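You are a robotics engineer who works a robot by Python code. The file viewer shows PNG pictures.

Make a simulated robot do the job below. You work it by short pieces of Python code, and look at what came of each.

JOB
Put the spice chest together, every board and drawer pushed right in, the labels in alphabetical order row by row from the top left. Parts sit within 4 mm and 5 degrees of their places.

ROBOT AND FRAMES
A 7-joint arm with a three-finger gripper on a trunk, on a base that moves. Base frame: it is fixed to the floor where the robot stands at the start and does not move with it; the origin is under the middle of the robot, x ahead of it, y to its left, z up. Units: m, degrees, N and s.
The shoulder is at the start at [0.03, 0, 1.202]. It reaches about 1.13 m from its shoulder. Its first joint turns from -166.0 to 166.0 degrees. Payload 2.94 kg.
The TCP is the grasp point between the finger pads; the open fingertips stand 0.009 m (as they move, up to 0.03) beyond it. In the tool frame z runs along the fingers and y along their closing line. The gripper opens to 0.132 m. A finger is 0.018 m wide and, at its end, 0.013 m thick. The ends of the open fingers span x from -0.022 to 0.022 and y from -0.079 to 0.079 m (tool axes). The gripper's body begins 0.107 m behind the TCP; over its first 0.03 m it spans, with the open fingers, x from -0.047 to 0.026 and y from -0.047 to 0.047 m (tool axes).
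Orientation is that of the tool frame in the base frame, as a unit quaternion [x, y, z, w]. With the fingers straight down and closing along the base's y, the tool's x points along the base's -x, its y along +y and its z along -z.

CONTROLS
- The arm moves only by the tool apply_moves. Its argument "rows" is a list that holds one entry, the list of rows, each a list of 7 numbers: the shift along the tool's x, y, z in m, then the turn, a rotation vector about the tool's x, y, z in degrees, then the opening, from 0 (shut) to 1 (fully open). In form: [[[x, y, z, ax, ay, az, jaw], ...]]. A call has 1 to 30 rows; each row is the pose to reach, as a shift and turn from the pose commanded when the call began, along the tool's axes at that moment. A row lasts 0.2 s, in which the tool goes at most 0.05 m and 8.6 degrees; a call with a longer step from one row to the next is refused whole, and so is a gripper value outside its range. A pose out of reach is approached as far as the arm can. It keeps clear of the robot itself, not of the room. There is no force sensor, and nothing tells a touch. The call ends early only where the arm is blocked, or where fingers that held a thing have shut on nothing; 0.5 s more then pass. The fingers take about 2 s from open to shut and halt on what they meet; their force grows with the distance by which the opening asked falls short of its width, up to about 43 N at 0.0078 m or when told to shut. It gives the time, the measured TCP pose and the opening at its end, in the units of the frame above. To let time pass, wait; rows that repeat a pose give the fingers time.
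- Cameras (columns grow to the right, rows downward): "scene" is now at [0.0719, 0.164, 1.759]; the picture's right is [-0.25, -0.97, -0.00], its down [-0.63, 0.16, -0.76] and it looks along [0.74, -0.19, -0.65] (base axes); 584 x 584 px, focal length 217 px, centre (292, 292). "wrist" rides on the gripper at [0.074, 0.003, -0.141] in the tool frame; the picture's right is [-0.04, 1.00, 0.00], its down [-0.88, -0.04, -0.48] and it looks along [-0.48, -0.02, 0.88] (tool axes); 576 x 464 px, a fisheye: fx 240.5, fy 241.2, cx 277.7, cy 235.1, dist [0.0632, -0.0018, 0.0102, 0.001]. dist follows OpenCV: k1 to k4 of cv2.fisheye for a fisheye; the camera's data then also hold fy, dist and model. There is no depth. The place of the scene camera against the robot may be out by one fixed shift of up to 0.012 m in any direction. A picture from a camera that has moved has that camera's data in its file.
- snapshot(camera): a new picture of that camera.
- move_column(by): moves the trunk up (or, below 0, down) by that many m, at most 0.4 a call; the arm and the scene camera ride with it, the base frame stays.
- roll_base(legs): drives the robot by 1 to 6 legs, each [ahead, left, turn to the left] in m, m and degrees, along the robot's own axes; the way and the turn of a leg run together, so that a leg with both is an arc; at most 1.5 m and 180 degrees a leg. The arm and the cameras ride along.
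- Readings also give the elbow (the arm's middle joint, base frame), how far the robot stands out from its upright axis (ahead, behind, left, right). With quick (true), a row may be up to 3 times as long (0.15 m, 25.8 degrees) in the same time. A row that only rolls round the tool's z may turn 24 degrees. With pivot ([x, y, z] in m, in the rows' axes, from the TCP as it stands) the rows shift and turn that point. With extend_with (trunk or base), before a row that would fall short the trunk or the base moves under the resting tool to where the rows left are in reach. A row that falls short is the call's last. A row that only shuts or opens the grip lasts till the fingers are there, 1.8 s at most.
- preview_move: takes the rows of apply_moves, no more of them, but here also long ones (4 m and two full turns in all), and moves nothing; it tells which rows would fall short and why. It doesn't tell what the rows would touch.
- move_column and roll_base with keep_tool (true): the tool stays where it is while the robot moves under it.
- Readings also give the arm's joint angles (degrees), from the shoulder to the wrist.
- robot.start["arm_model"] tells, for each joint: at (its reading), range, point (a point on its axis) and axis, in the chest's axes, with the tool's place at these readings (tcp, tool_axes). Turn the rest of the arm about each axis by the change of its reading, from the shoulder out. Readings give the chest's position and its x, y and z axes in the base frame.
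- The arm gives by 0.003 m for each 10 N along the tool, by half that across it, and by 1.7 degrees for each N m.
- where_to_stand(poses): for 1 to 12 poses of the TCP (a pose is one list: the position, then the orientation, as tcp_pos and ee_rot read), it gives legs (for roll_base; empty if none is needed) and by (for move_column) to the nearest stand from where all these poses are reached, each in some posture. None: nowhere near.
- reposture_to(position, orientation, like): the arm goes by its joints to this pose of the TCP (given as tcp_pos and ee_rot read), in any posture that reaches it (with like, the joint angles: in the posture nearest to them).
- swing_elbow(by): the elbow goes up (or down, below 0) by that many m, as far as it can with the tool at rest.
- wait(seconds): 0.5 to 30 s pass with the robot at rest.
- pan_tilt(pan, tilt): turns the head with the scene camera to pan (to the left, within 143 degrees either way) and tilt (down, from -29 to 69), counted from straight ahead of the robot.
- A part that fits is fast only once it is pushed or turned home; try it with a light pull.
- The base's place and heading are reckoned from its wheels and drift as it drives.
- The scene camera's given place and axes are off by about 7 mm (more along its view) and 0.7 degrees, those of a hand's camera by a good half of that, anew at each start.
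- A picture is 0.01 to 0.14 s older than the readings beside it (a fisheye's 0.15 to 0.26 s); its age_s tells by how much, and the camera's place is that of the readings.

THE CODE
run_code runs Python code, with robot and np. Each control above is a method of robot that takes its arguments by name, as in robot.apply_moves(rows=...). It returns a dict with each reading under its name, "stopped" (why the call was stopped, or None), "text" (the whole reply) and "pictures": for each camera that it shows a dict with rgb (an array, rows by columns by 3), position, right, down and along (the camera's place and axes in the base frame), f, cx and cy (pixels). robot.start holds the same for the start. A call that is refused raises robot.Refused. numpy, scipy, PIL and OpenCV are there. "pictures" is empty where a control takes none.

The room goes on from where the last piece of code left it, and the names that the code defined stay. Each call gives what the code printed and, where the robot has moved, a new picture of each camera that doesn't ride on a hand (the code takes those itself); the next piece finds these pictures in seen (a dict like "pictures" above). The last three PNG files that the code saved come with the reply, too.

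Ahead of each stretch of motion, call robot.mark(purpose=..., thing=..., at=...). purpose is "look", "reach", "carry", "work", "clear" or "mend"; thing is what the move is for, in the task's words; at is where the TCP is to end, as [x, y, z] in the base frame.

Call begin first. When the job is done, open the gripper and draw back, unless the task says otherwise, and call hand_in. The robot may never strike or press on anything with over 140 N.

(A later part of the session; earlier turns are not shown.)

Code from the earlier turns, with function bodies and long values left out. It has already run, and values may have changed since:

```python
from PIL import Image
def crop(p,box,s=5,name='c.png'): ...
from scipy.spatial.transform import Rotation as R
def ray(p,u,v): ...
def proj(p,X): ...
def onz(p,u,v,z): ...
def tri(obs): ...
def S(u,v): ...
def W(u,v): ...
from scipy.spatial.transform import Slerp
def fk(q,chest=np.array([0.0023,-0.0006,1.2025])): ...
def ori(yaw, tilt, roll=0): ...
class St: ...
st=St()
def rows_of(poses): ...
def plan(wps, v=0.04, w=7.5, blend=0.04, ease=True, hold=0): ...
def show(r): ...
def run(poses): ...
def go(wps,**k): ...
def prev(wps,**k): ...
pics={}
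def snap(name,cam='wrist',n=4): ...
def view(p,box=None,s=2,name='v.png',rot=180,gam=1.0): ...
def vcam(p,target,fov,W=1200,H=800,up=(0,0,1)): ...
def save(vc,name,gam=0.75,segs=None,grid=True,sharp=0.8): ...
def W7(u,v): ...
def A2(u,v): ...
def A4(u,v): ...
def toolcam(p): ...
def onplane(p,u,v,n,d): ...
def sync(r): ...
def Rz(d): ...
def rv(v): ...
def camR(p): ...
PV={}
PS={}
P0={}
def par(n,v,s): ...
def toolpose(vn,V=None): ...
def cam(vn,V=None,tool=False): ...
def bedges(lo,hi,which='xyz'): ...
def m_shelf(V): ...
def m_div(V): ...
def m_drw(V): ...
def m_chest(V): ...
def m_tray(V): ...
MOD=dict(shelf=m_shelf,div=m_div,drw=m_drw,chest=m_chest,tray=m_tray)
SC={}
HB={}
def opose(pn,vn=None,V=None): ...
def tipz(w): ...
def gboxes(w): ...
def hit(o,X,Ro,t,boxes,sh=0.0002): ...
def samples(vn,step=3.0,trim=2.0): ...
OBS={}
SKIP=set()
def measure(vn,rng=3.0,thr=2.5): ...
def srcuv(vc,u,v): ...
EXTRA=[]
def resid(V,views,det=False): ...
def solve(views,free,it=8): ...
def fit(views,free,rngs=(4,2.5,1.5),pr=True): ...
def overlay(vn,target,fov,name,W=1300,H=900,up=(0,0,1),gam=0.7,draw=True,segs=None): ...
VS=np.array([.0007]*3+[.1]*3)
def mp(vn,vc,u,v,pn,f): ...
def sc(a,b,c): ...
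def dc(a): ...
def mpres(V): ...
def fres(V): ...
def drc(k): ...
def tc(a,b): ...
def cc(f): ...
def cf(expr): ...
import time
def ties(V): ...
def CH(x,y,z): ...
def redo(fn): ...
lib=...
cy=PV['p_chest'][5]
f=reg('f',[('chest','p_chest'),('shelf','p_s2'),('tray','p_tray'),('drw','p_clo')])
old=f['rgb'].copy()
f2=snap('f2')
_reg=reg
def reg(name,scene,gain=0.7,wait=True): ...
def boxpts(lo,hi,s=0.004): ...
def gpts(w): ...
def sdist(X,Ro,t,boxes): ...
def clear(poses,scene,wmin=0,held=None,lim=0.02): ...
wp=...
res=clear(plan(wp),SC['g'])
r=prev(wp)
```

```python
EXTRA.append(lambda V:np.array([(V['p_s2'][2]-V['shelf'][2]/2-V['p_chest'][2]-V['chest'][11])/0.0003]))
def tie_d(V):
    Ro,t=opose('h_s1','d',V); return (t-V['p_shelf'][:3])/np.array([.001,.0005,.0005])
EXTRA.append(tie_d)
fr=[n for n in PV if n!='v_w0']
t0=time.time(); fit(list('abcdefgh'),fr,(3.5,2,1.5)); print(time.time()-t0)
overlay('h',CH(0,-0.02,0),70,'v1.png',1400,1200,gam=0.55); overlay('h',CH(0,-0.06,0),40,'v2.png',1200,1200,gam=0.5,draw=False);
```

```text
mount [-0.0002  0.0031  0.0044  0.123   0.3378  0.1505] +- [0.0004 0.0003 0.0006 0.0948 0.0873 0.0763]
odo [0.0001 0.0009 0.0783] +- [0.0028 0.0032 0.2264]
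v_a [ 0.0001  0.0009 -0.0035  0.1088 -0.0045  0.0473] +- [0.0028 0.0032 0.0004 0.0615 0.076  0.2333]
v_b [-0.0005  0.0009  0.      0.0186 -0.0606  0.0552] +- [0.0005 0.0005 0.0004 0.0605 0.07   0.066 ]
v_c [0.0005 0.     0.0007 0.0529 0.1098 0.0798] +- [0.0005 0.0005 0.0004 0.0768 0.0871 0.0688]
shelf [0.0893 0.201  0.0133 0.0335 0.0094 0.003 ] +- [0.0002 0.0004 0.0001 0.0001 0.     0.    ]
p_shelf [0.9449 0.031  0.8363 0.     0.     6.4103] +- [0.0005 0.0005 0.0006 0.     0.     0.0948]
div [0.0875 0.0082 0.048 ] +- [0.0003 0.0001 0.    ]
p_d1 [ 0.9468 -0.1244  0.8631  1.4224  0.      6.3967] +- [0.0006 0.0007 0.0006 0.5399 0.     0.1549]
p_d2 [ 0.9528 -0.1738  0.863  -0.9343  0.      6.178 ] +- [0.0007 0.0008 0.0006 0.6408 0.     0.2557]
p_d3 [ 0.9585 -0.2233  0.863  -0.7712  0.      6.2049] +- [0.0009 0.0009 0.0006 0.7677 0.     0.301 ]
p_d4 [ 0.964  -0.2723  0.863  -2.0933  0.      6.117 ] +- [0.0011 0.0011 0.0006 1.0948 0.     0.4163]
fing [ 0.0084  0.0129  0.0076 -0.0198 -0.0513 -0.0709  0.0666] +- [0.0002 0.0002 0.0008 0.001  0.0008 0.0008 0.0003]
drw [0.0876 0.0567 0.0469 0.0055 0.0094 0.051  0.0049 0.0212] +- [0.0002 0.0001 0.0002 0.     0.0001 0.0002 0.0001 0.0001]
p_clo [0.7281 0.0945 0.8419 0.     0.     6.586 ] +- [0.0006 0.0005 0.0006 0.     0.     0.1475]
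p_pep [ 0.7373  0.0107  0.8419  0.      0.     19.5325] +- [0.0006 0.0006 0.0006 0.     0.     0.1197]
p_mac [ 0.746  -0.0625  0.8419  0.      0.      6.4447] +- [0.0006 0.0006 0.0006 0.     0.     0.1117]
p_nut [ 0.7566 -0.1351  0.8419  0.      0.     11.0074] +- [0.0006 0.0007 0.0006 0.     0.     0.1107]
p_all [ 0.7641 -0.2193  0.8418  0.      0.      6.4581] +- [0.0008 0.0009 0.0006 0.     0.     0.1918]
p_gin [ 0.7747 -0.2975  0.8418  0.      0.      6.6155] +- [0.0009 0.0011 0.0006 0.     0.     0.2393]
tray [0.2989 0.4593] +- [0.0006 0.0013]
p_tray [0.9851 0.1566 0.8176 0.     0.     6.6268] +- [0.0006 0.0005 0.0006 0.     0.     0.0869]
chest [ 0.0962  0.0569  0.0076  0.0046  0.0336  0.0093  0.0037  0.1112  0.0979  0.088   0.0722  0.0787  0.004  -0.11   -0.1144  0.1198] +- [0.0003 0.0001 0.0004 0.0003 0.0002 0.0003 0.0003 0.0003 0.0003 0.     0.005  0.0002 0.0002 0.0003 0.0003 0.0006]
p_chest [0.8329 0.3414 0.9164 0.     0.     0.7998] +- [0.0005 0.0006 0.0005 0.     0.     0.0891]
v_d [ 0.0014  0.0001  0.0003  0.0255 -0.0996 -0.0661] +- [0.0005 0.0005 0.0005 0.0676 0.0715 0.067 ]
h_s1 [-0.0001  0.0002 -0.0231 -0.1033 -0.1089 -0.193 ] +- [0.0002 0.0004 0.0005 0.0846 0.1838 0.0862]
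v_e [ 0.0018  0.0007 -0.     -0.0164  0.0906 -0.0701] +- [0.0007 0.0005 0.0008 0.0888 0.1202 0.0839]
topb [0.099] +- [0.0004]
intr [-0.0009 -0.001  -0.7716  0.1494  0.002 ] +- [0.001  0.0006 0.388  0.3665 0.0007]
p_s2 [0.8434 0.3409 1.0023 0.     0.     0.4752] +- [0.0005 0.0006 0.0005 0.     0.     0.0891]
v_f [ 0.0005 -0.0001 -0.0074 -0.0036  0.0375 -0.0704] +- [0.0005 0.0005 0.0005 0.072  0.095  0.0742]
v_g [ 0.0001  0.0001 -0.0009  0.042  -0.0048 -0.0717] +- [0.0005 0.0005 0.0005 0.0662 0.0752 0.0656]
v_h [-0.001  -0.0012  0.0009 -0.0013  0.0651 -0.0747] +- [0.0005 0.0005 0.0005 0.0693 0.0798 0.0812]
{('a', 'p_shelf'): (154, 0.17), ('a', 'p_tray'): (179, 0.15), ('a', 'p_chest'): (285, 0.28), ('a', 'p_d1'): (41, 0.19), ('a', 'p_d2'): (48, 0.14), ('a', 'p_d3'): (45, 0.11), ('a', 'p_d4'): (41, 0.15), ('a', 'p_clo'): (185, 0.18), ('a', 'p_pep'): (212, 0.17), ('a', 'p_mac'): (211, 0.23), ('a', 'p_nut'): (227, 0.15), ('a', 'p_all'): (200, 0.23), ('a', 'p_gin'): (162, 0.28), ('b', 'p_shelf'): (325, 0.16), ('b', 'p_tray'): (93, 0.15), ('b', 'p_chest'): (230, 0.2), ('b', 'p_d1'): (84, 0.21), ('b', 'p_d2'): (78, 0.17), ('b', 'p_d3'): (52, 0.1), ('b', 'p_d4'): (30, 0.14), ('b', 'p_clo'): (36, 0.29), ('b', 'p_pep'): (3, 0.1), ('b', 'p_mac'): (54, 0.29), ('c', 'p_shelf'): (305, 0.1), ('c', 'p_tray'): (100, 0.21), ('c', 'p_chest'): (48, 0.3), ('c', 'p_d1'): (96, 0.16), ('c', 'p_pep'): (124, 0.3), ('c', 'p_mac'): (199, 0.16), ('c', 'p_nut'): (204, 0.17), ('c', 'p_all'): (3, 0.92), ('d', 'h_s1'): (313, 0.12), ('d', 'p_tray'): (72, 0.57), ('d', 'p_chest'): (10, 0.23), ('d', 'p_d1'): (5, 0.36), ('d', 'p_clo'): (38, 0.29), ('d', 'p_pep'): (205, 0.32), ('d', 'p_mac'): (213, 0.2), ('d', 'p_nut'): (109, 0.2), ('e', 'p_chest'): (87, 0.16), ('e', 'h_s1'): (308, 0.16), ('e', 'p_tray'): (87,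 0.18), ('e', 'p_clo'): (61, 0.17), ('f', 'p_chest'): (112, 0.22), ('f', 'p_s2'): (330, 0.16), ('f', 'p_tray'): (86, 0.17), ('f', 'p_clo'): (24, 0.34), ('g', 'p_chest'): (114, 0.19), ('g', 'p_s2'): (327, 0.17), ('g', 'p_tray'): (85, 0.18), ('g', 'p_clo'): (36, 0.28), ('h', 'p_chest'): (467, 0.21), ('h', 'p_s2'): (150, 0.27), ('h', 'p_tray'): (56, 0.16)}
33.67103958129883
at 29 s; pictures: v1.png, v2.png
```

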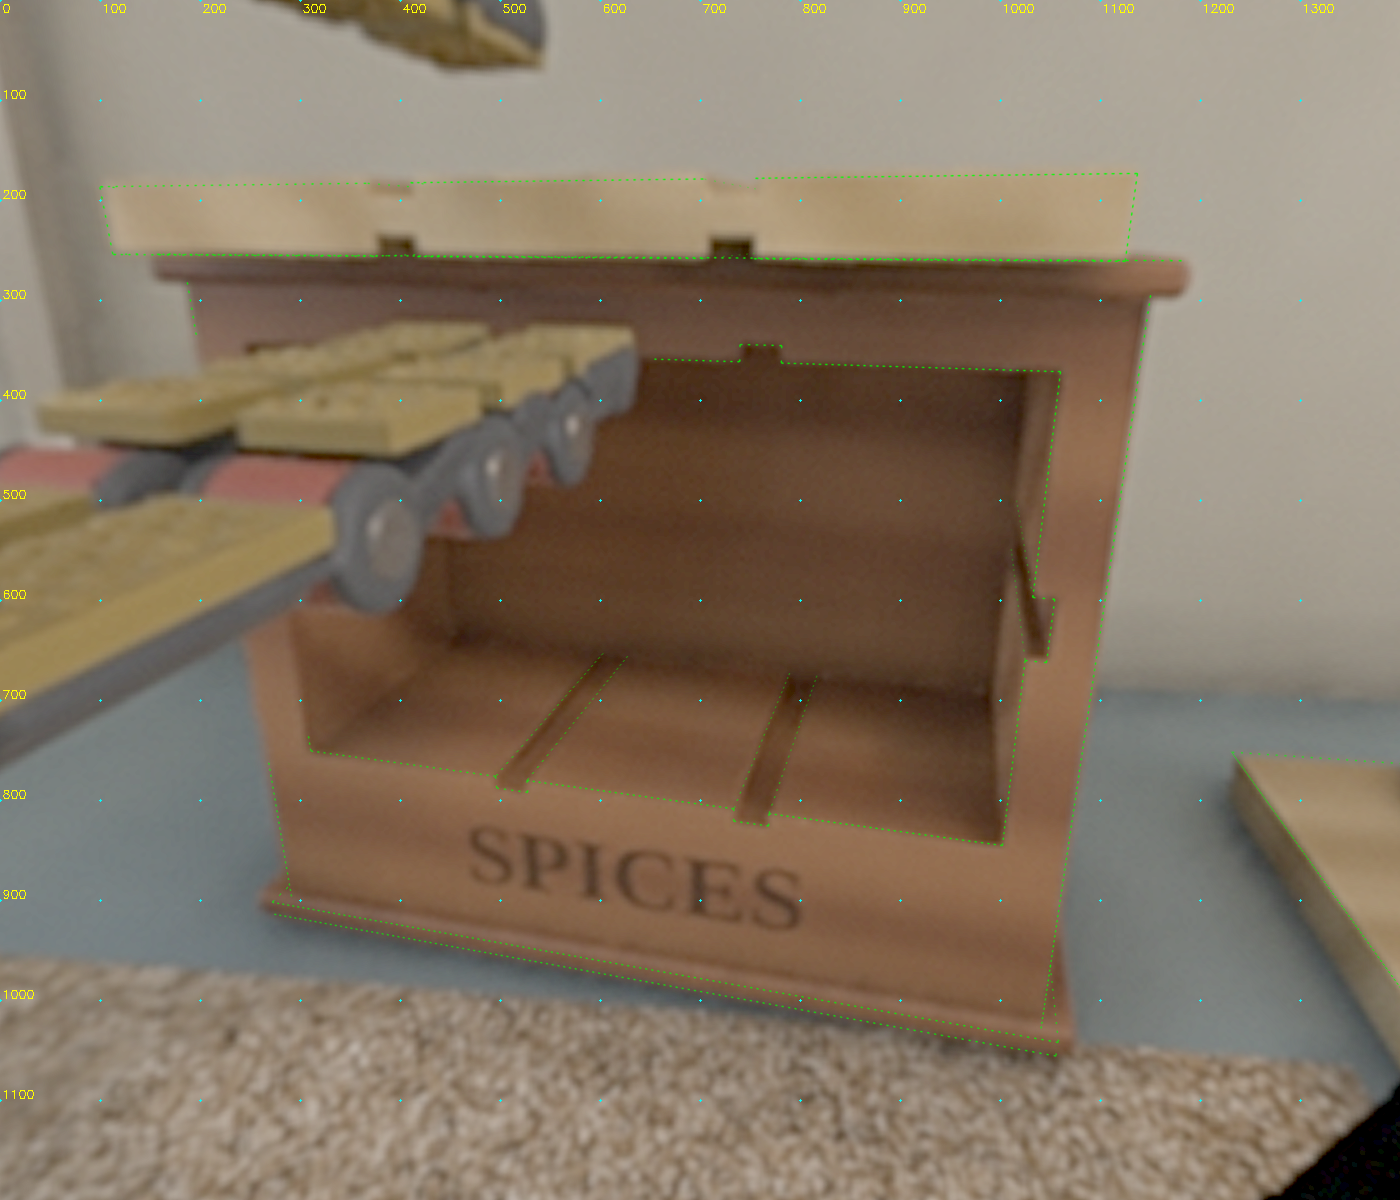

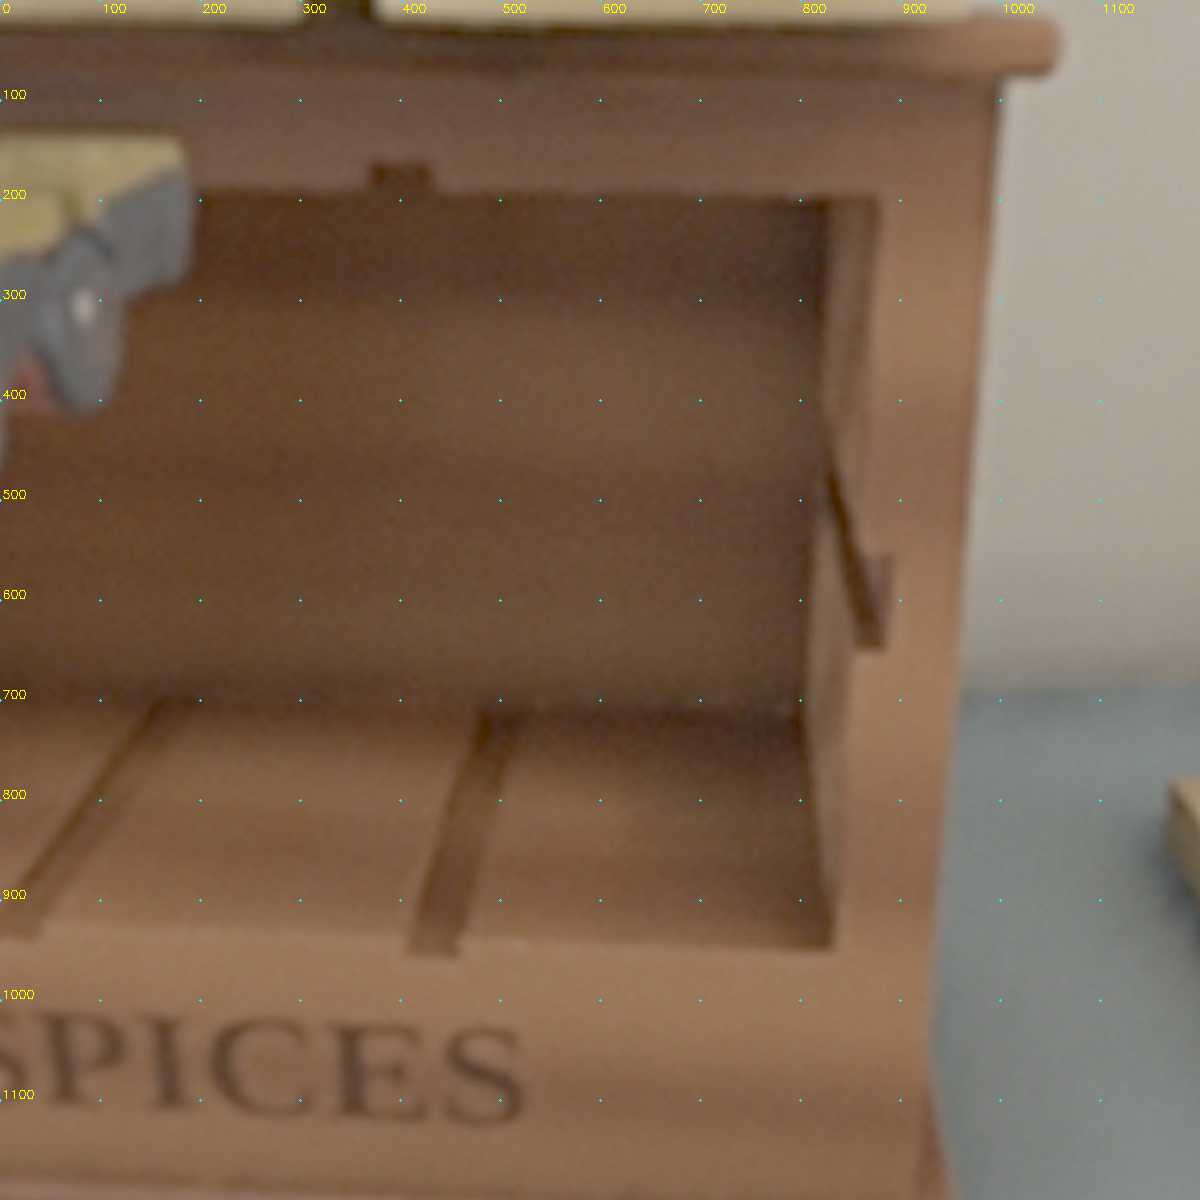

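```python
lib=lib.replace("top=((-ov,-ww-ov,zt0),(V['topb'][0],ww+ov,zt1)); base=((-ov,-ww-ov,zb0),(bb,ww+ov,zb1))","tb=V['topb']; top=((-tb[1],-tb[2],zt0),(tb[0],tb[2],zt1)); base=((-tb[3],-tb[4],zb0),(bb,tb[4],zb1))")
lib=lib.replace("E+=[e for e in bedges(*top,'xy') if e[0,2]>(zt0+zt1)/2]+bedges(*base,'xy')","E+=[e for e in bedges(*top,'xy') if e[0,2]>(zt0+zt1)/2]+[e for e in bedges(*base,'xy') if e[0,2]<(zb0+zb1)/2]")
lib=lib.replace("im=np.sqrt(pics[vn]['rgb'].astype(float)*128)","im=pics[vn]['rgb'].astype(float)").replace("thr=2.5","thr=2.5")
lib=lib.replace("E+=bedges((-D/2,-W/2,-T/2),(D/2,W/2,T/2),'z')","""E+=bedges((-D/2,-W/2,-T/2),(D/2,W/2,T/2),'z')
    for s in(1,-1):
        for t in(1,-1):
            E.append(np.array([(-D/2,s*g-gw/2,t*(T/2-gd)),(-D/2,s*g+gw/2,t*(T/2-gd))]))
            for k in(1,-1): E.append(np.array([(-D/2,s*g+k*gw/2,t*(T/2-gd)),(-D/2,s*g+k*gw/2,t*T/2)]))""")
for fn in('m_chest','measure','m_shelf'): redo(fn)
MOD['chest']=m_chest; MOD['shelf']=m_shelf; par('topb',[0.099,0.006,0.117,0.006,0.117],0.004); PS['shelf'][5]=0.001; PV['shelf'][5]=0.004; PV['shelf'][2]=0.014
PS['chest'][12]=0; PS['chest'][13]=0; PS['chest'][10]=0; PV['chest'][13]=-0.108
EXTRA[0]=lambda V:np.zeros(1)
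fit(list('abcdefgh'),fr,(2.5,2,1.5));
overlay('h',CH(0,-0.02,0),70,'v1.png',1400,1200,gam=0.55);
```

```text
mount [-0.0004  0.003   0.0048  0.1498  0.3607  0.1215] +- [0.0004 0.0003 0.0006 0.0895 0.0829 0.0743]
odo [-0.0004  0.0007  0.0586] +- [0.0028 0.0032 0.2265]
v_a [-0.0004  0.0007 -0.0033  0.1365 -0.0612  0.0306] +- [0.0028 0.0032 0.0004 0.0602 0.0716 0.233 ]
v_b [-0.001   0.0005  0.0003  0.0538 -0.0373  0.0429] +- [0.0005 0.0005 0.0004 0.0591 0.0679 0.0647]
v_c [ 0.0003 -0.0002  0.0009  0.0224  0.1084  0.091 ] +- [0.0005 0.0005 0.0004 0.0749 0.0827 0.067 ]
shelf [0.0891 0.2009 0.0132 0.0335 0.0095 0.0034] +- [0.0002 0.0004 0.0001 0.0001 0.     0.0002]
p_shelf [0.9446 0.0307 0.8362 0.     0.     6.4775] +- [0.0005 0.0005 0.0006 0.     0.     0.0899]
div [0.0878 0.008  0.048 ] +- [0.0003 0.0001 0.    ]
p_d1 [ 0.9468 -0.1248  0.8629  1.0815  0.      6.4332] +- [0.0006 0.0007 0.0006 0.508  0.     0.1402]
p_d2 [ 0.9528 -0.1744  0.8629 -0.8027  0.      6.2915] +- [0.0007 0.0008 0.0006 0.5973 0.     0.2343]
p_d3 [ 0.9585 -0.2239  0.8629 -0.5675  0.      6.3322] +- [0.0008 0.0009 0.0006 0.7462 0.     0.2797]
p_d4 [ 0.9642 -0.273   0.8629 -2.1135  0.      6.2512] +- [0.001  0.0011 0.0006 1.0418 0.     0.3807]
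fing [ 0.0084  0.0129  0.0077 -0.0196 -0.0511 -0.0706  0.0666] +- [0.0002 0.0002 0.0008 0.001  0.0008 0.0008 0.0003]
drw [0.0878 0.0565 0.0472 0.0052 0.0091 0.0507 0.0053 0.0212] +- [0.0002 0.0001 0.0002 0.     0.0001 0.0002 0.0001 0.0001]
p_clo [0.7275 0.0941 0.8415 0.     0.     6.6645] +- [0.0005 0.0005 0.0006 0.     0.     0.1385]
p_pep [ 0.7367  0.0101  0.8415  0.      0.     19.5704] +- [0.0006 0.0006 0.0006 0.     0.     0.1134]
p_mac [ 0.7454 -0.063   0.8415  0.      0.      6.478 ] +- [0.0006 0.0006 0.0006 0.     0.     0.1039]
p_nut [ 0.756  -0.1356  0.8415  0.      0.     10.9652] +- [0.0006 0.0007 0.0006 0.     0.     0.1083]
p_all [ 0.7635 -0.2197  0.8415  0.      0.      6.462 ] +- [0.0007 0.0009 0.0006 0.     0.     0.1827]
p_gin [ 0.7742 -0.2982  0.8415  0.      0.      6.5786] +- [0.0008 0.0011 0.0006 0.     0.     0.2318]
tray [0.2994 0.4599] +- [0.0006 0.0013]
p_tray [0.985  0.1565 0.8172 0.     0.     6.6081] +- [0.0006 0.0005 0.0006 0.     0.     0.0834]
chest [ 0.0955  0.0566  0.0076  0.0046  0.0334  0.0094  0.0036  0.1103  0.0989  0.088   0.0722  0.0789  0.004  -0.108  -0.1126  0.1195] +- [0.0003 0.0001 0.0003 0.0003 0.0002 0.0004 0.0003 0.0003 0.0003 0.     0.     0.0002 0.     0.     0.0006 0.0008]
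p_chest [0.8322 0.341  0.9165 0.     0.     1.0554] +- [0.0005 0.0006 0.0005 0.     0.     0.0895]
v_d [ 0.0012 -0.0003  0.0005  0.0241 -0.1163 -0.0703] +- [0.0005 0.0005 0.0005 0.0667 0.0695 0.0666]
h_s1 [-0.0003  0.0003 -0.0233 -0.1282 -0.0498 -0.1317] +- [0.0002 0.0004 0.0005 0.0796 0.1669 0.0828]
v_e [0.001  0.0009 0.0009 0.0399 0.0392 0.0281] +- [0.0007 0.0005 0.0007 0.0861 0.1159 0.0805]
topb [0.0988 0.0052 0.1149 0.0042 0.1179] +- [0.0004 0.0004 0.0003 0.0006 0.0008]
intr [-0.0014 -0.0017 -1.0277  0.1142  0.0021] +- [0.0009 0.0006 0.3535 0.3404 0.0006]
p_s2 [0.843  0.3414 1.002  0.     0.     0.5727] +- [0.0005 0.0006 0.0005 0.     0.     0.0853]
v_f [ 0.0003  0.0004 -0.0075 -0.0494  0.036  -0.0413] +- [0.0005 0.0005 0.0005 0.0689 0.0915 0.0709]
v_g [-0.0001  0.0006 -0.0009 -0.0114  0.0227 -0.0145] +- [0.0005 0.0005 0.0005 0.0645 0.0752 0.0645]
v_h [-0.0001 -0.0009  0.0004  0.0042  0.0281 -0.0102] +- [0.0006 0.0005 0.0005 0.0687 0.0792 0.0797]
{('a', 'p_shelf'): (160, 0.17), ('a', 'p_tray'): (179, 0.12), ('a', 'p_chest'): (265, 0.24), ('a', 'p_d1'): (41, 0.24), ('a', 'p_d2'): (49, 0.13), ('a', 'p_d3'): (45, 0.1), ('a', 'p_d4'): (41, 0.13), ('a', 'p_clo'): (185, 0.17), ('a', 'p_pep'): (213, 0.14), ('a', 'p_mac'): (216, 0.2), ('a', 'p_nut'): (224, 0.12), ('a', 'p_all'): (197, 0.15), ('a', 'p_gin'): (162, 0.24), ('b', 'p_shelf'): (341, 0.16), ('b', 'p_tray'): (94, 0.16), ('b', 'p_chest'): (196, 0.13), ('b', 'p_d1'): (87, 0.17), ('b', 'p_d2'): (79, 0.14), ('b', 'p_d3'): (52, 0.08), ('b', 'p_d4'): (30, 0.11), ('b', 'p_clo'): (32, 0.47), ('b', 'p_pep'): (2, 0.34), ('b', 'p_mac'): (55, 0.11), ('c', 'p_shelf'): (309, 0.09), ('c', 'p_tray'): (103, 0.12), ('c', 'p_chest'): (33, 0.24), ('c', 'p_d1'): (97, 0.11), ('c', 'p_pep'): (121, 0.18), ('c', 'p_mac'): (198, 0.17), ('c',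 'p_nut'): (195, 0.12), ('c', 'p_all'): (4, 0.74), ('d', 'h_s1'): (317, 0.12), ('d', 'p_tray'): (70, 0.58), ('d', 'p_chest'): (13, 0.17), ('d', 'p_d1'): (6, 0.75), ('d', 'p_clo'): (38, 0.26), ('d', 'p_pep'): (199, 0.2), ('d', 'p_mac'): (216, 0.16), ('d', 'p_nut'): (94, 0.18), ('e', 'p_chest'): (85, 0.16), ('e', 'h_s1'): (313, 0.14), ('e', 'p_tray'): (89, 0.15), ('e', 'p_clo'): (67, 0.17), ('f', 'p_chest'): (115, 0.22), ('f', 'p_s2'): (338, 0.15), ('f', 'p_tray'): (86, 0.13), ('f', 'p_clo'): (24, 0.28), ('g', 'p_chest'): (113, 0.27), ('g', 'p_s2'): (337, 0.17), ('g', 'p_tray'): (86, 0.18), ('g', 'p_clo'): (35, 0.29), ('h', 'p_chest'): (334, 0.2), ('h', 'p_s2'): (159, 0.22), ('h', 'p_tray'): (56, 0.12)}
at 29 s; pictures: v1.png
```

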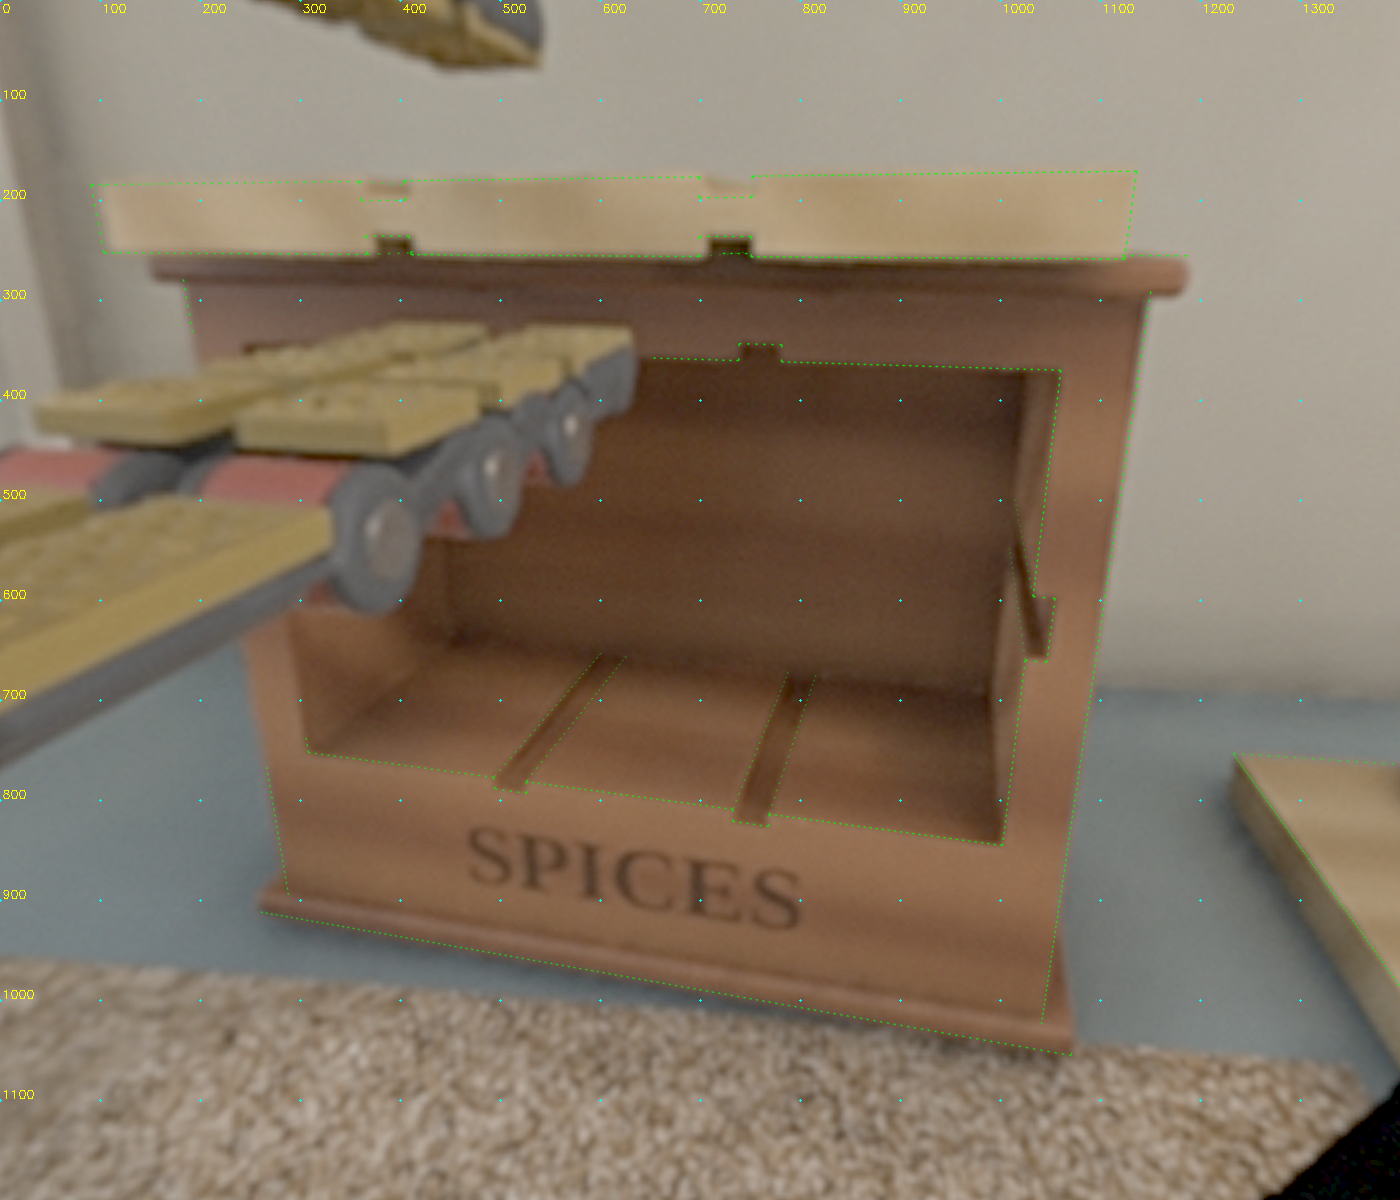

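```python
EXTRA.append(lambda V:np.array([V['chest'][0]-3*V['chest'][4]+0.004,V['chest'][4]-V['shelf'][3],V['chest'][0]+V['chest'][3]-V['shelf'][1]/2-0.0007,V['chest'][5]-V['shelf'][4],V['chest'][6]-V['shelf'][5]])/np.array([.00005,.00002,.0002,.0001,.0001]))
fit(list('abcdefgh'),fr,(2.5,1.5),False)
for n in('mount','shelf','chest','p_chest','p_s2','v_h','intr'): print(n,PV[n])
def anchor(vn):
    Rt,tt=toolpose(vn); st.p=tt.copy(); st.R=R.from_matrix(Rt)
anchor('h')
Ro,t=opose('p_s2'); sy=PV['p_s2'][5]; Q=ori(sy,0,-90)
G=Ro@[-0.0446+0.022-0.029,0,0.0003]+t; print(G)
robot.mark(purpose='reach',thing='shelf board front edge',at=G.tolist())
run(plan([(G,Q,0.22)],v=0.018)+[(G,Q,0.0)])
i_=reg('i',SC['h'],0); view(i_,None,2,'v.png',rot=-90)
```

```text
mount [-0.0006  0.003   0.0049  0.1535  0.3417  0.1519]
shelf [0.0888 0.2005 0.0133 0.0334 0.0095 0.0035]
chest [ 0.0962  0.0568  0.0075  0.0046  0.0334  0.0095  0.0035  0.1109  0.0988  0.088   0.0722  0.0789  0.004  -0.108  -0.1129  0.1192]
p_chest [0.8326 0.3413 0.9165 0.     0.     0.9667]
p_s2 [0.8433 0.3413 1.0023 0.     0.     0.5249]
v_h [-0.0005 -0.0011  0.0006  0.0016  0.0217 -0.0072]
intr [-0.0019 -0.0025 -0.9705  0.3055  0.0018]
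[0.7917 0.3408 1.0026]
t 31.2 tcp [0.7932 0.3415 1.0027] err mm [1.5 0.7 0.1] rot err [ 0.29 -0.4  -0.01] w 0.0139 q [-33.4, -35.7, 96.2, 73.8, -137.6, 53.5, 61.5] chest z 1.0059 stopped None
t 31.7 tcp [0.7932 0.3415 1.0027] err mm [1.5 0.7 0.1] rot err [ 0.29 -0.4  -0.01] w 0.0139 q [-33.4, -35.7, 96.2, 73.8, -137.6, 53.6, 61.5] chest z 1.0059 stopped None
cam-tcp [-0.3  0.5 -1.6] [ 0.19 -0.3   0.08]
at 32 s; pictures: scene, v.png
```

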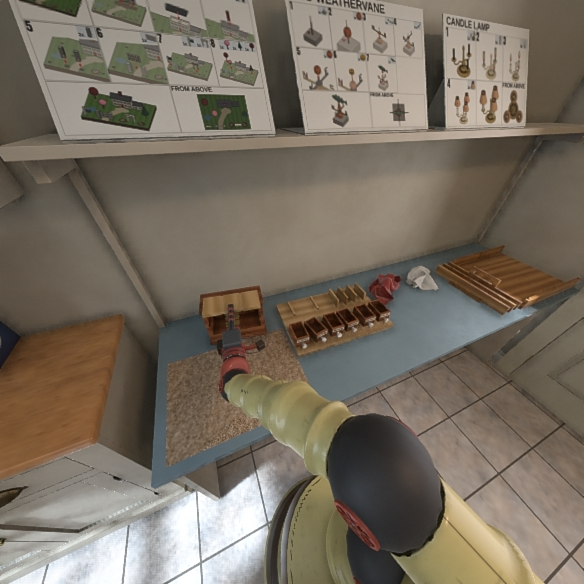

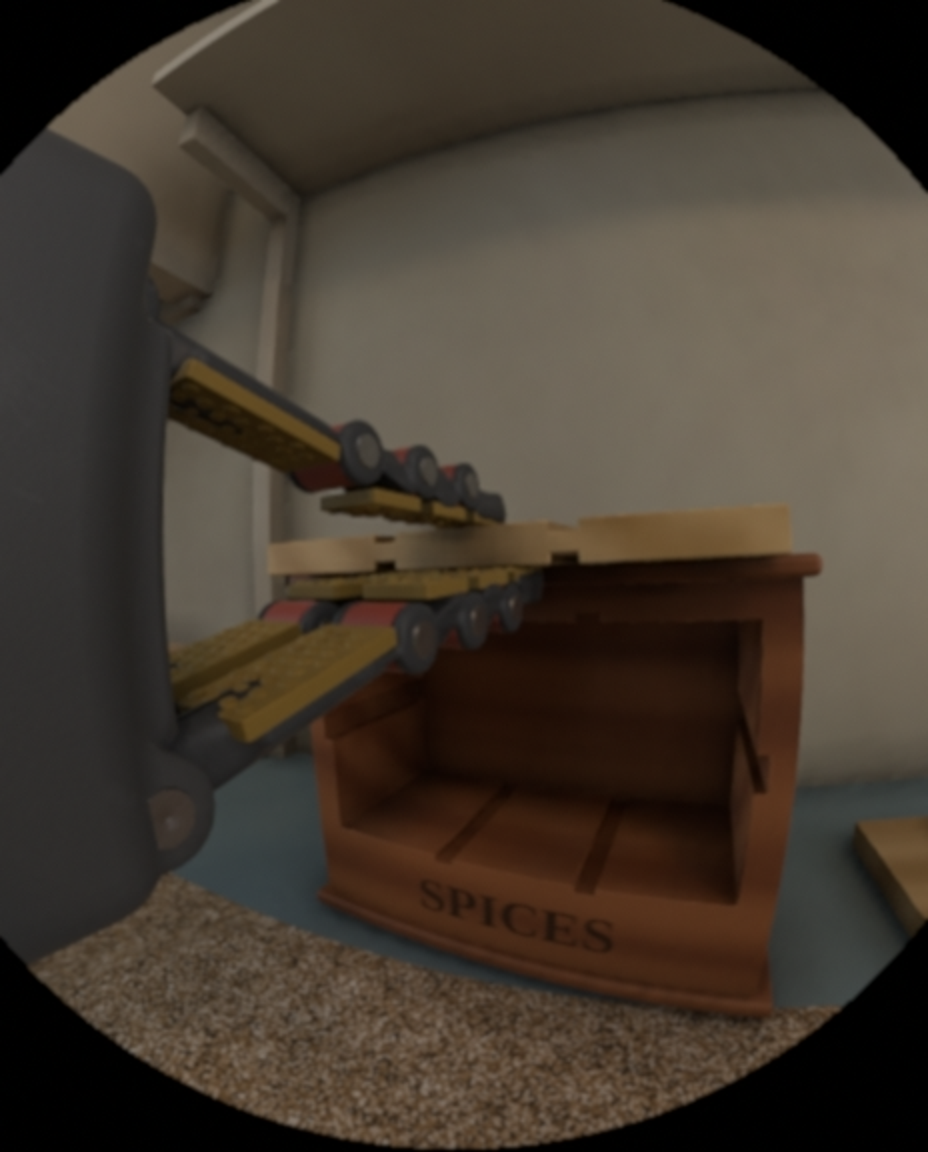

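```python
par('p_s3',PV['p_s2'],np.array([.002,.002,.001,.5,.5,.5])); SC['i']=[('chest','p_chest'),('shelf','p_s3'),('tray','p_tray')]
fit(['i'],['v_i','p_s3'],(3,2,1.5))
HB['h_s2']=ori(0,0,-90).inv().as_matrix()
def inhand(hn,pn,vn,sig):
    Rt,tt=toolpose(vn); Ro,t=opose(pn); M=HB[hn].T@Rt.T
    e=R.from_matrix(M@Ro).as_rotvec(degrees=True); par(hn,list(M@(t-tt))+list(e),np.array(sig)); print(hn,PV[hn])
inhand('h_s2','p_s3','i',[.0007,.0005,.003,1,3,.3])
anchor('i'); cy=PV['p_chest'][5]; Q=ori(cy,0,-90)
T=CH(-0.106,0,0.0)
robot.mark(purpose='carry',thing='shelf board',at=T.tolist())
wp=[(st.p+[-0.004,0,0.009],Q,0,0.008),(CH(-0.10,0,0.096),Q,0,0.03),(CH(-0.118,0,0.08),Q,0,0.02),(CH(-0.114,0,0.02),Q,0,0.03),(T,Q,0,0.02)]
res=clear(plan(wp)[2:],[('chest','p_chest')],0.014,('shelf','h_s2')); r=prev(wp)
if 'every row is in reach' in r['text']:
    go(wp); j=reg('j',[('chest','p_chest'),('shelf','h_s2'),('tray','p_tray'),('drw','p_clo')],0); view(j,None,2,'v.png',rot=-90)
    overlay('j',CH(0,-0.01,0),85,'v1.png',1600,1000,gam=0.55);
```

```text
v_i [-0.0006 -0.0003  0.0008  0.0429 -0.0081 -0.0381] +- [0.0002 0.0001 0.0001 0.0282 0.048  0.0548]
p_s3 [0.8432 0.3406 1.0024 0.2706 0.0635 0.5755] +- [0.0006 0.0003 0.0001 0.0655 0.0872 0.3103]
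{('i', 'p_chest'): (468, 0.16), ('i', 'p_s3'): (187, 0.25), ('i', 'p_tray'): (54, 0.1)}
h_s2 [ 0.0517 -0.001  -0.0004  0.0046  0.4139  0.0456]
clearances mm {('held', 'p_chest'): (4.5, 1)} rows 7
9 every row is in reach
t 34.0 tcp [0.7277 0.3389 0.9156] err mm [ 1.1 -0.6 -0.9] rot err [-0.23  0.23 -0.28] w 0.0139 q [-38.8, -30.4, 96.2, 83.5, -137.5, 66.3, 69.7] chest z 1.0059 stopped None
t 34.5 tcp [0.7266 0.3392 0.9161] err mm [-0.  -0.3 -0.4] rot err [-0.35  0.34 -0.28] w 0.0139 q [-38.8, -29.8, 95.7, 83.7, -137.6, 66.5, 69.9] chest z 1.0059 stopped None
cam-tcp [-0.1  0.2 -2.4] [-0.28  0.29 -0.26]
at 34 s; pictures: scene, v.png, v1.png
```

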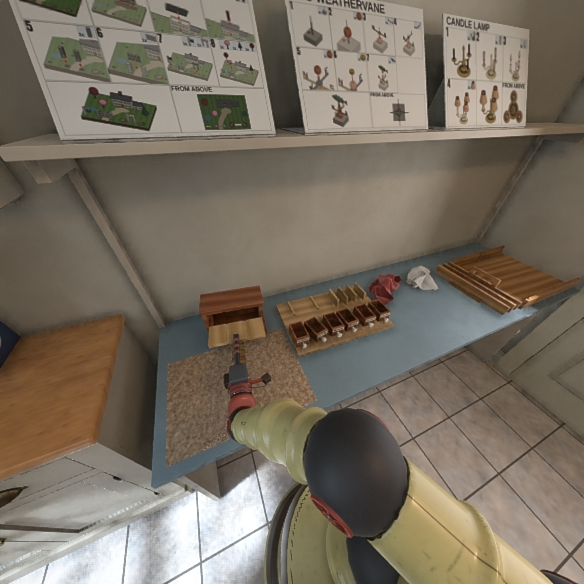

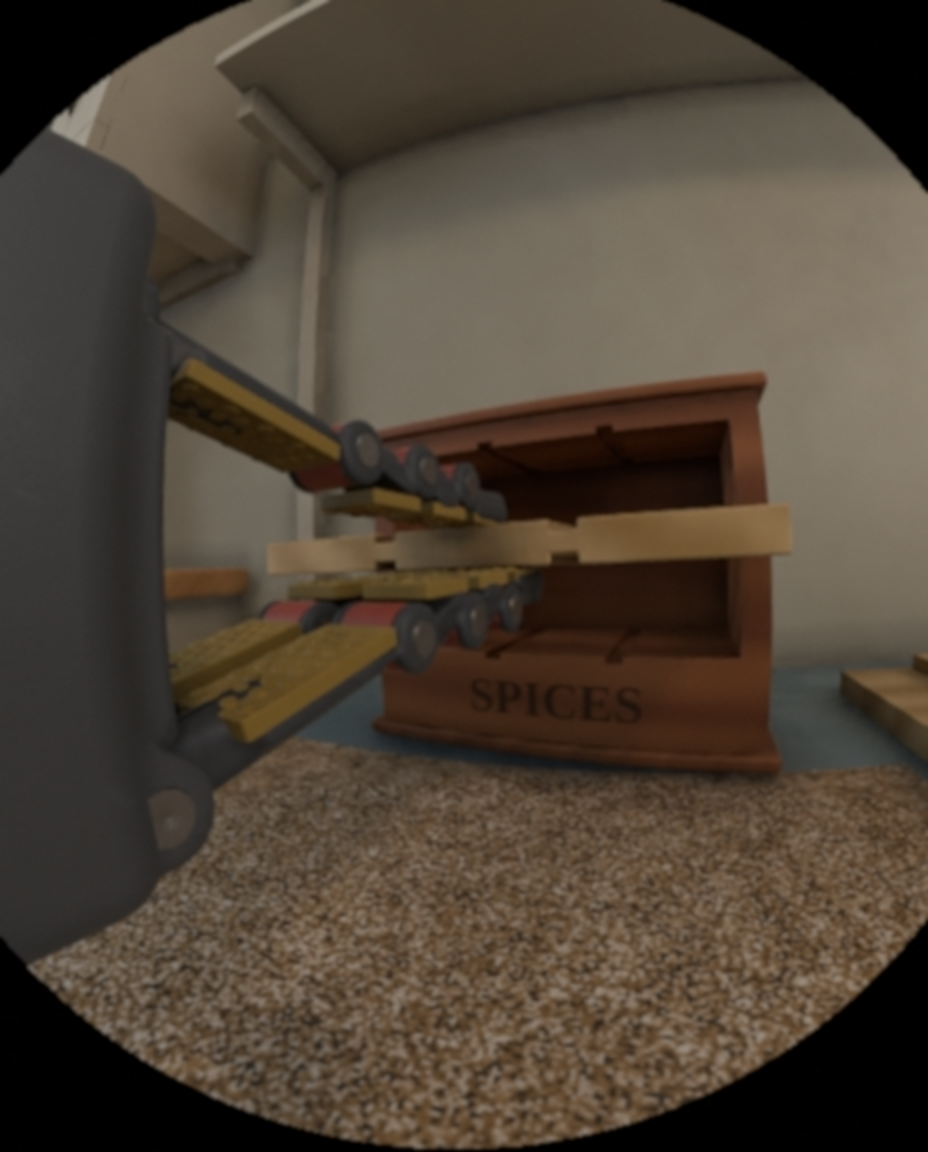

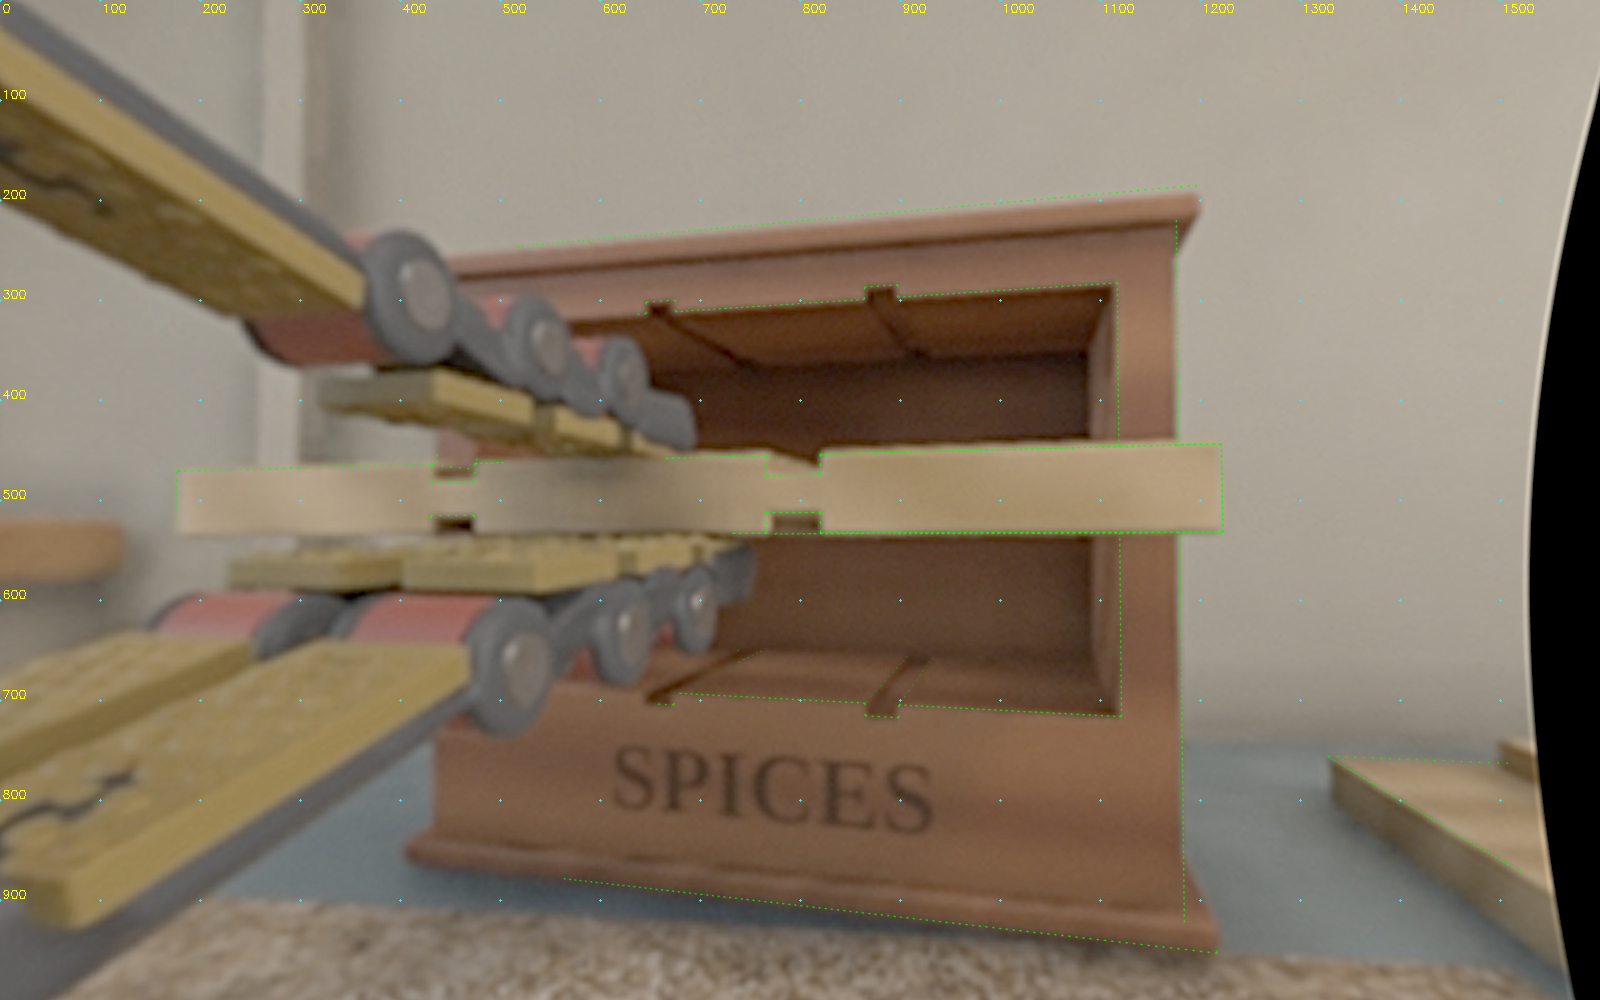

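```python
lib=lib.replace("    Bx=[top,base,","    for s in(1,-1):\n        for t in(1,-1): L((0,s*g+t*gw/2,oh),(di,s*g+t*gw/2,oh))\n    Bx=[top,base,"); redo('m_chest'); MOD['chest']=m_chest
EC=m_chest(PV)[0]
ROUND=[k for k,e in enumerate(EC) if e[:,2].min()>0.075 or e[:,2].max()<-0.11]
lib=lib.replace("if (vn,pn) in SKIP or","if (m=='chest' and i in ROUND and vn not in('b','e','f','g')) or (vn,pn) in SKIP or"); redo('measure')
for n in('e','f','g'):
    for k,e_ in enumerate(m_shelf(PV)[0]):
        if e_[:,1].min()>0.09: SKIP.add((n,'p_s2',k))
fr=[n for n in PV if n!='v_w0']
SD=fit(list('abcdefghij'),fr,(2.5,1.5,1.5),False)
for n in('mount','shelf','chest','p_chest','p_s2','p_s3','h_s2','v_h','v_i','v_j','intr'): print(n,PV[n],SD[n])
def rel(pn,vn):
    Ro,t=opose(pn,vn); Rc,tc_=opose('p_chest'); return Rc.T@Ro,Rc.T@(t-tc_)
def prel(pn,vn,pts):
    Ro,t=rel(pn,vn); print(pn,'rot',R.from_matrix(Ro).as_rotvec(degrees=True).round(2),'origin',(t*1000).round(2))
    for p_ in pts: print('  ',p_,((Ro@np.array(p_)+t)*1000).round(2))
prel('h_s2','j',[(.0445,-.1,0),(.0445,.1,0)]); prel('p_s3','i',[(.0445,-.1,0),(.0445,.1,0)]); prel('h_s2','i',[(.0445,-.1,0),(.0445,.1,0)])
def edgeres(vn,pn):
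    C=cam(vn)
    for (m,p_),(i,s,uv,n,w) in OBS[vn].items():
        if p_!=pn: continue
        ME=MOD[m](PV)[0]; E=ME[i]; Ro,t=opose(pn,vn); X=(E[:,0]+s[:,None]*(E[:,1]-E[:,0]))@Ro.T+t; e=((uv-proj(C,X))*n).sum(1)
        for k in np.unique(i): print(k,(ME[k]*1000).round(0).astype(int).tolist(),(i==k).sum(),'du,dv',np.median(e[i==k,None]*n[i==k],0).round(2),'sd',e[i==k].std().round(2),'w',w[i==k].mean().round(2))
edgeres('j','h_s2'); edgeres('j','p_chest')
ims=[]
for n in 'ij':
    vc=vcam(cam(n,tool=True),(0.06,0,0.007),42,1500,330,up=(0,-1,0)); save(vc,'t.png',0.7); ims.append(np.array(Image.open('t.png')))
Image.fromarray(np.vstack(ims)).save('v2.png')
```

```text
mount [-0.0005  0.003   0.005   0.189   0.3571  0.1829] [0.0003 0.0003 0.0005 0.0846 0.0808 0.0559]
shelf [0.0888 0.2004 0.0137 0.0334 0.0095 0.0035] [0.0002 0.0004 0.0001 0.0001 0.     0.0001]
chest [ 0.0962  0.0568  0.007   0.0046  0.0334  0.0094  0.0035  0.1109  0.099   0.088   0.0722  0.0789  0.004  -0.108  -0.1135  0.112 ] [0.0002 0.0001 0.0002 0.0001 0.0001 0.0001 0.0001 0.0002 0.0003 0.     0.     0.0002 0.     0.     0.0033 0.008 ]
p_chest [0.833  0.3417 0.9163 0.     0.     0.9401] [0.0004 0.0005 0.0003 0.     0.     0.0716]
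p_s2 [0.8437 0.3415 1.0022 0.     0.     0.4993] [0.0004 0.0005 0.0004 0.     0.     0.0742]
p_s3 [ 0.8447  0.3414  1.0022  0.1664 -0.0046  1.0885] [0.0006 0.0005 0.0004 0.0713 0.109  0.2765]
h_s2 [ 0.0511 -0.0014 -0.0002 -0.0493  0.5117 -0.2555] [0.0005 0.0003 0.0002 0.0783 0.0992 0.2026]
v_h [-0.0004 -0.0009  0.0004 -0.026   0.0348  0.0041] [0.0004 0.0004 0.0004 0.0538 0.0719 0.0751]
v_i [-0.0005 -0.0001  0.0005  0.0038 -0.0115 -0.037 ] [0.0004 0.0003 0.0004 0.0552 0.0735 0.0726]
v_j [-0.0002 -0.0004  0.      0.0088 -0.0077  0.006 ] [0.0005 0.0004 0.0004 0.0603 0.0796 0.0878]
intr [-0.0012 -0.0024 -1.1498  0.0646  0.0013] [0.0009 0.0005 0.3336 0.3408 0.0006]
h_s2 rot [-0.34  0.82 -0.49] origin [-55.55  -2.39  -1.81]
   (0.0445, -0.1, 0) [ -11.91 -102.77   -1.84]
   (0.0445, 0.1, 0) [-10.2   97.22  -3.04]
p_s3 rot [ 0.17 -0.    0.15] origin [11.7  -0.57 85.91]
   (0.0445, -0.1, 0) [  56.46 -100.46   85.62]
   (0.0445, 0.1, 0) [55.94 99.54 86.2 ]
h_s2 rot [ 0.18  0.16 -0.66] origin [ 9.71 -1.42 85.99]
   (0.0445, -0.1, 0) [  53.04 -101.93   85.55]
   (0.0445, 0.1, 0) [55.36 98.06 86.18]
0 [[-44, -100, -7], [44, -100, -7]] 6 du,dv [-0.51  0.04] sd 0.87 w 1.0
2 [[-44, -38, -7], [44, -38, -7]] 7 du,dv [ 0.26 -0.01] sd 0.04 w 1.0
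4 [[-44, -100, -7], [-44, -38, -7]] 36 du,dv [ 0.44 -0.02] sd 0.46 w 0.99
5 [[-44, -100, 7], [-44, -38, 7]] 34 du,dv [-0.27  0.02] sd 0.34 w 0.98
6 [[44, -100, -7], [44, -38, -7]] 22 du,dv [-0.02  0.  ] sd 0.19 w 1.0
8 [[-44, -29, -7], [44, -29, -7]] 9 du,dv [ 0.11 -0.  ] sd 0.37 w 0.95
9 [[-44, -29, 7], [44, -29, 7]] 4 du,dv [-0.26 -0.07] sd 0.19 w 1.0
12 [[-44, -29, -7], [-44, 29, -7]] 3 du,dv [ 0.24 -0.01] sd 0.2 w 1.0
13 [[-44, -29, 7], [-44, 29, 7]] 9 du,dv [-0.37  0.03] sd 0.3 w 1.0
14 [[44, -29, -7], [44, 29, -7]] 8 du,dv [ 0.12 -0.  ] sd 0.32 w 0.92
17 [[-44, 38, 7], [44, 38, 7]] 2 du,dv [0.81 0.06] sd 0.36 w 1.0
21 [[-44, 38, 7], [-44, 100, 7]] 16 du,dv [-0.07  0.01] sd 0.23 w 0.75
24 [[-44, -100, -7], [-44, -100, 7]] 6 du,dv [0.05 0.86] sd 0.33 w 0.61
25 [[-44, 100, -7], [-44, 100, 7]] 4 du,dv [-0.01 -0.25] sd 0.06 w 0.93
28 [[-44, 29, 3], [-44, 38, 3]] 3 du,dv [-0.12  0.01] sd 0.04 w 1.0
31 [[-44, 29, -3], [-44, 38, -3]] 3 du,dv [ 0.38 -0.02] sd 0.12 w 1.0
34 [[-44, -38, 3], [-44, -29, 3]] 2 du,dv [-0.19  0.01] sd 0.25 w 0.96
35 [[-44, -29, 3], [-44, -29, 7]] 2 du,dv [-0.05 -1.13] sd 0.02 w 0.78
36 [[-44, -38, 3], [-44, -38, 7]] 2 du,dv [0.   0.02] sd 0.02 w 1.0
37 [[-44, -38, -3], [-44, -29, -3]] 4 du,dv [-0.03  0.  ] sd 0.12 w 1.0
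39 [[-44, -38, -3], [-44, -38, -7]] 2 du,dv [-0.01 -0.15] sd 0.06 w 1.0
0 [[0, -96, 57], [0, -38, 57]] 19 du,dv [ 0.06 -0.01] sd 0.06 w 1.0
1 [[0, -29, 57], [0, 29, 57]] 17 du,dv [-0.06  0.01] sd 0.06 w 1.0
4 [[0, 29, 60], [0, 38, 60]] 2 du,dv [-0.02  0.  ] sd 0.05 w 1.0
11 [[0, 29, -60], [0, 38, -60]] 1 du,dv [0.02 0.  ] sd 0.0 w 1.0
13 [[0, 29, -57], [88, 29, -57]] 3 du,dv [-0.07  0.04] sd 0.25 w 1.0
18 [[0, -96, -57], [0, -38, -57]] 19 du,dv [-0.06 -0.  ] sd 0.18 w 0.96
19 [[0, -29, -57], [0, 29, -57]] 17 du,dv [-0.14 -0.  ] sd 0.29 w 0.73
21 [[0, -96, 7], [0, -96, 57]] 13 du,dv [0.02 0.23] sd 0.32 w 0.88
22 [[0, -38, 60], [0, -29, 60]] 3 du,dv [ 0.07 -0.01] sd 0.04 w 1.0
24 [[0, -29, -57], [88, -29, -57]] 5 du,dv [ 0.14 -0.16] sd 0.26 w 0.57
28 [[0, -96, -7], [0, -96, -57]] 15 du,dv [-0.   -0.12] sd 0.46 w 0.64
29 [[0, -38, -60], [0, -29, -60]] 3 du,dv [0.23 0.01] sd 0.11 w 0.99
31 [[0, -38, -57], [88, -38, -57]] 2 du,dv [ 0.08 -0.11] sd 0.01 w 0.63
36 [[0, -111, -108], [0, -111, 72]] 47 du,dv [ 0.   -0.02] sd 0.1 w 0.98
37 [[0, 111, -108], [0, 111, 72]] 1 du,dv [0.   0.13] sd 0.0 w 1.0
48 [[0, 38, 57], [88, 38, 57]] 8 du,dv [-0.14 -0.06] sd 0.24 w 0.41
49 [[0, 29, 57], [88, 29, 57]] 7 du,dv [0.78 0.39] sd 0.48 w 0.68
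50 [[0, -29, 57], [88, -29, 57]] 4 du,dv [-0.18 -0.21] sd 0.29 w 0.33
51 [[0, -38, 57], [88, -38, 57]] 5 du,dv [0.14 0.2 ] sd 0.6 w 0.33
at 34 s; pictures: t.png, v2.png
```

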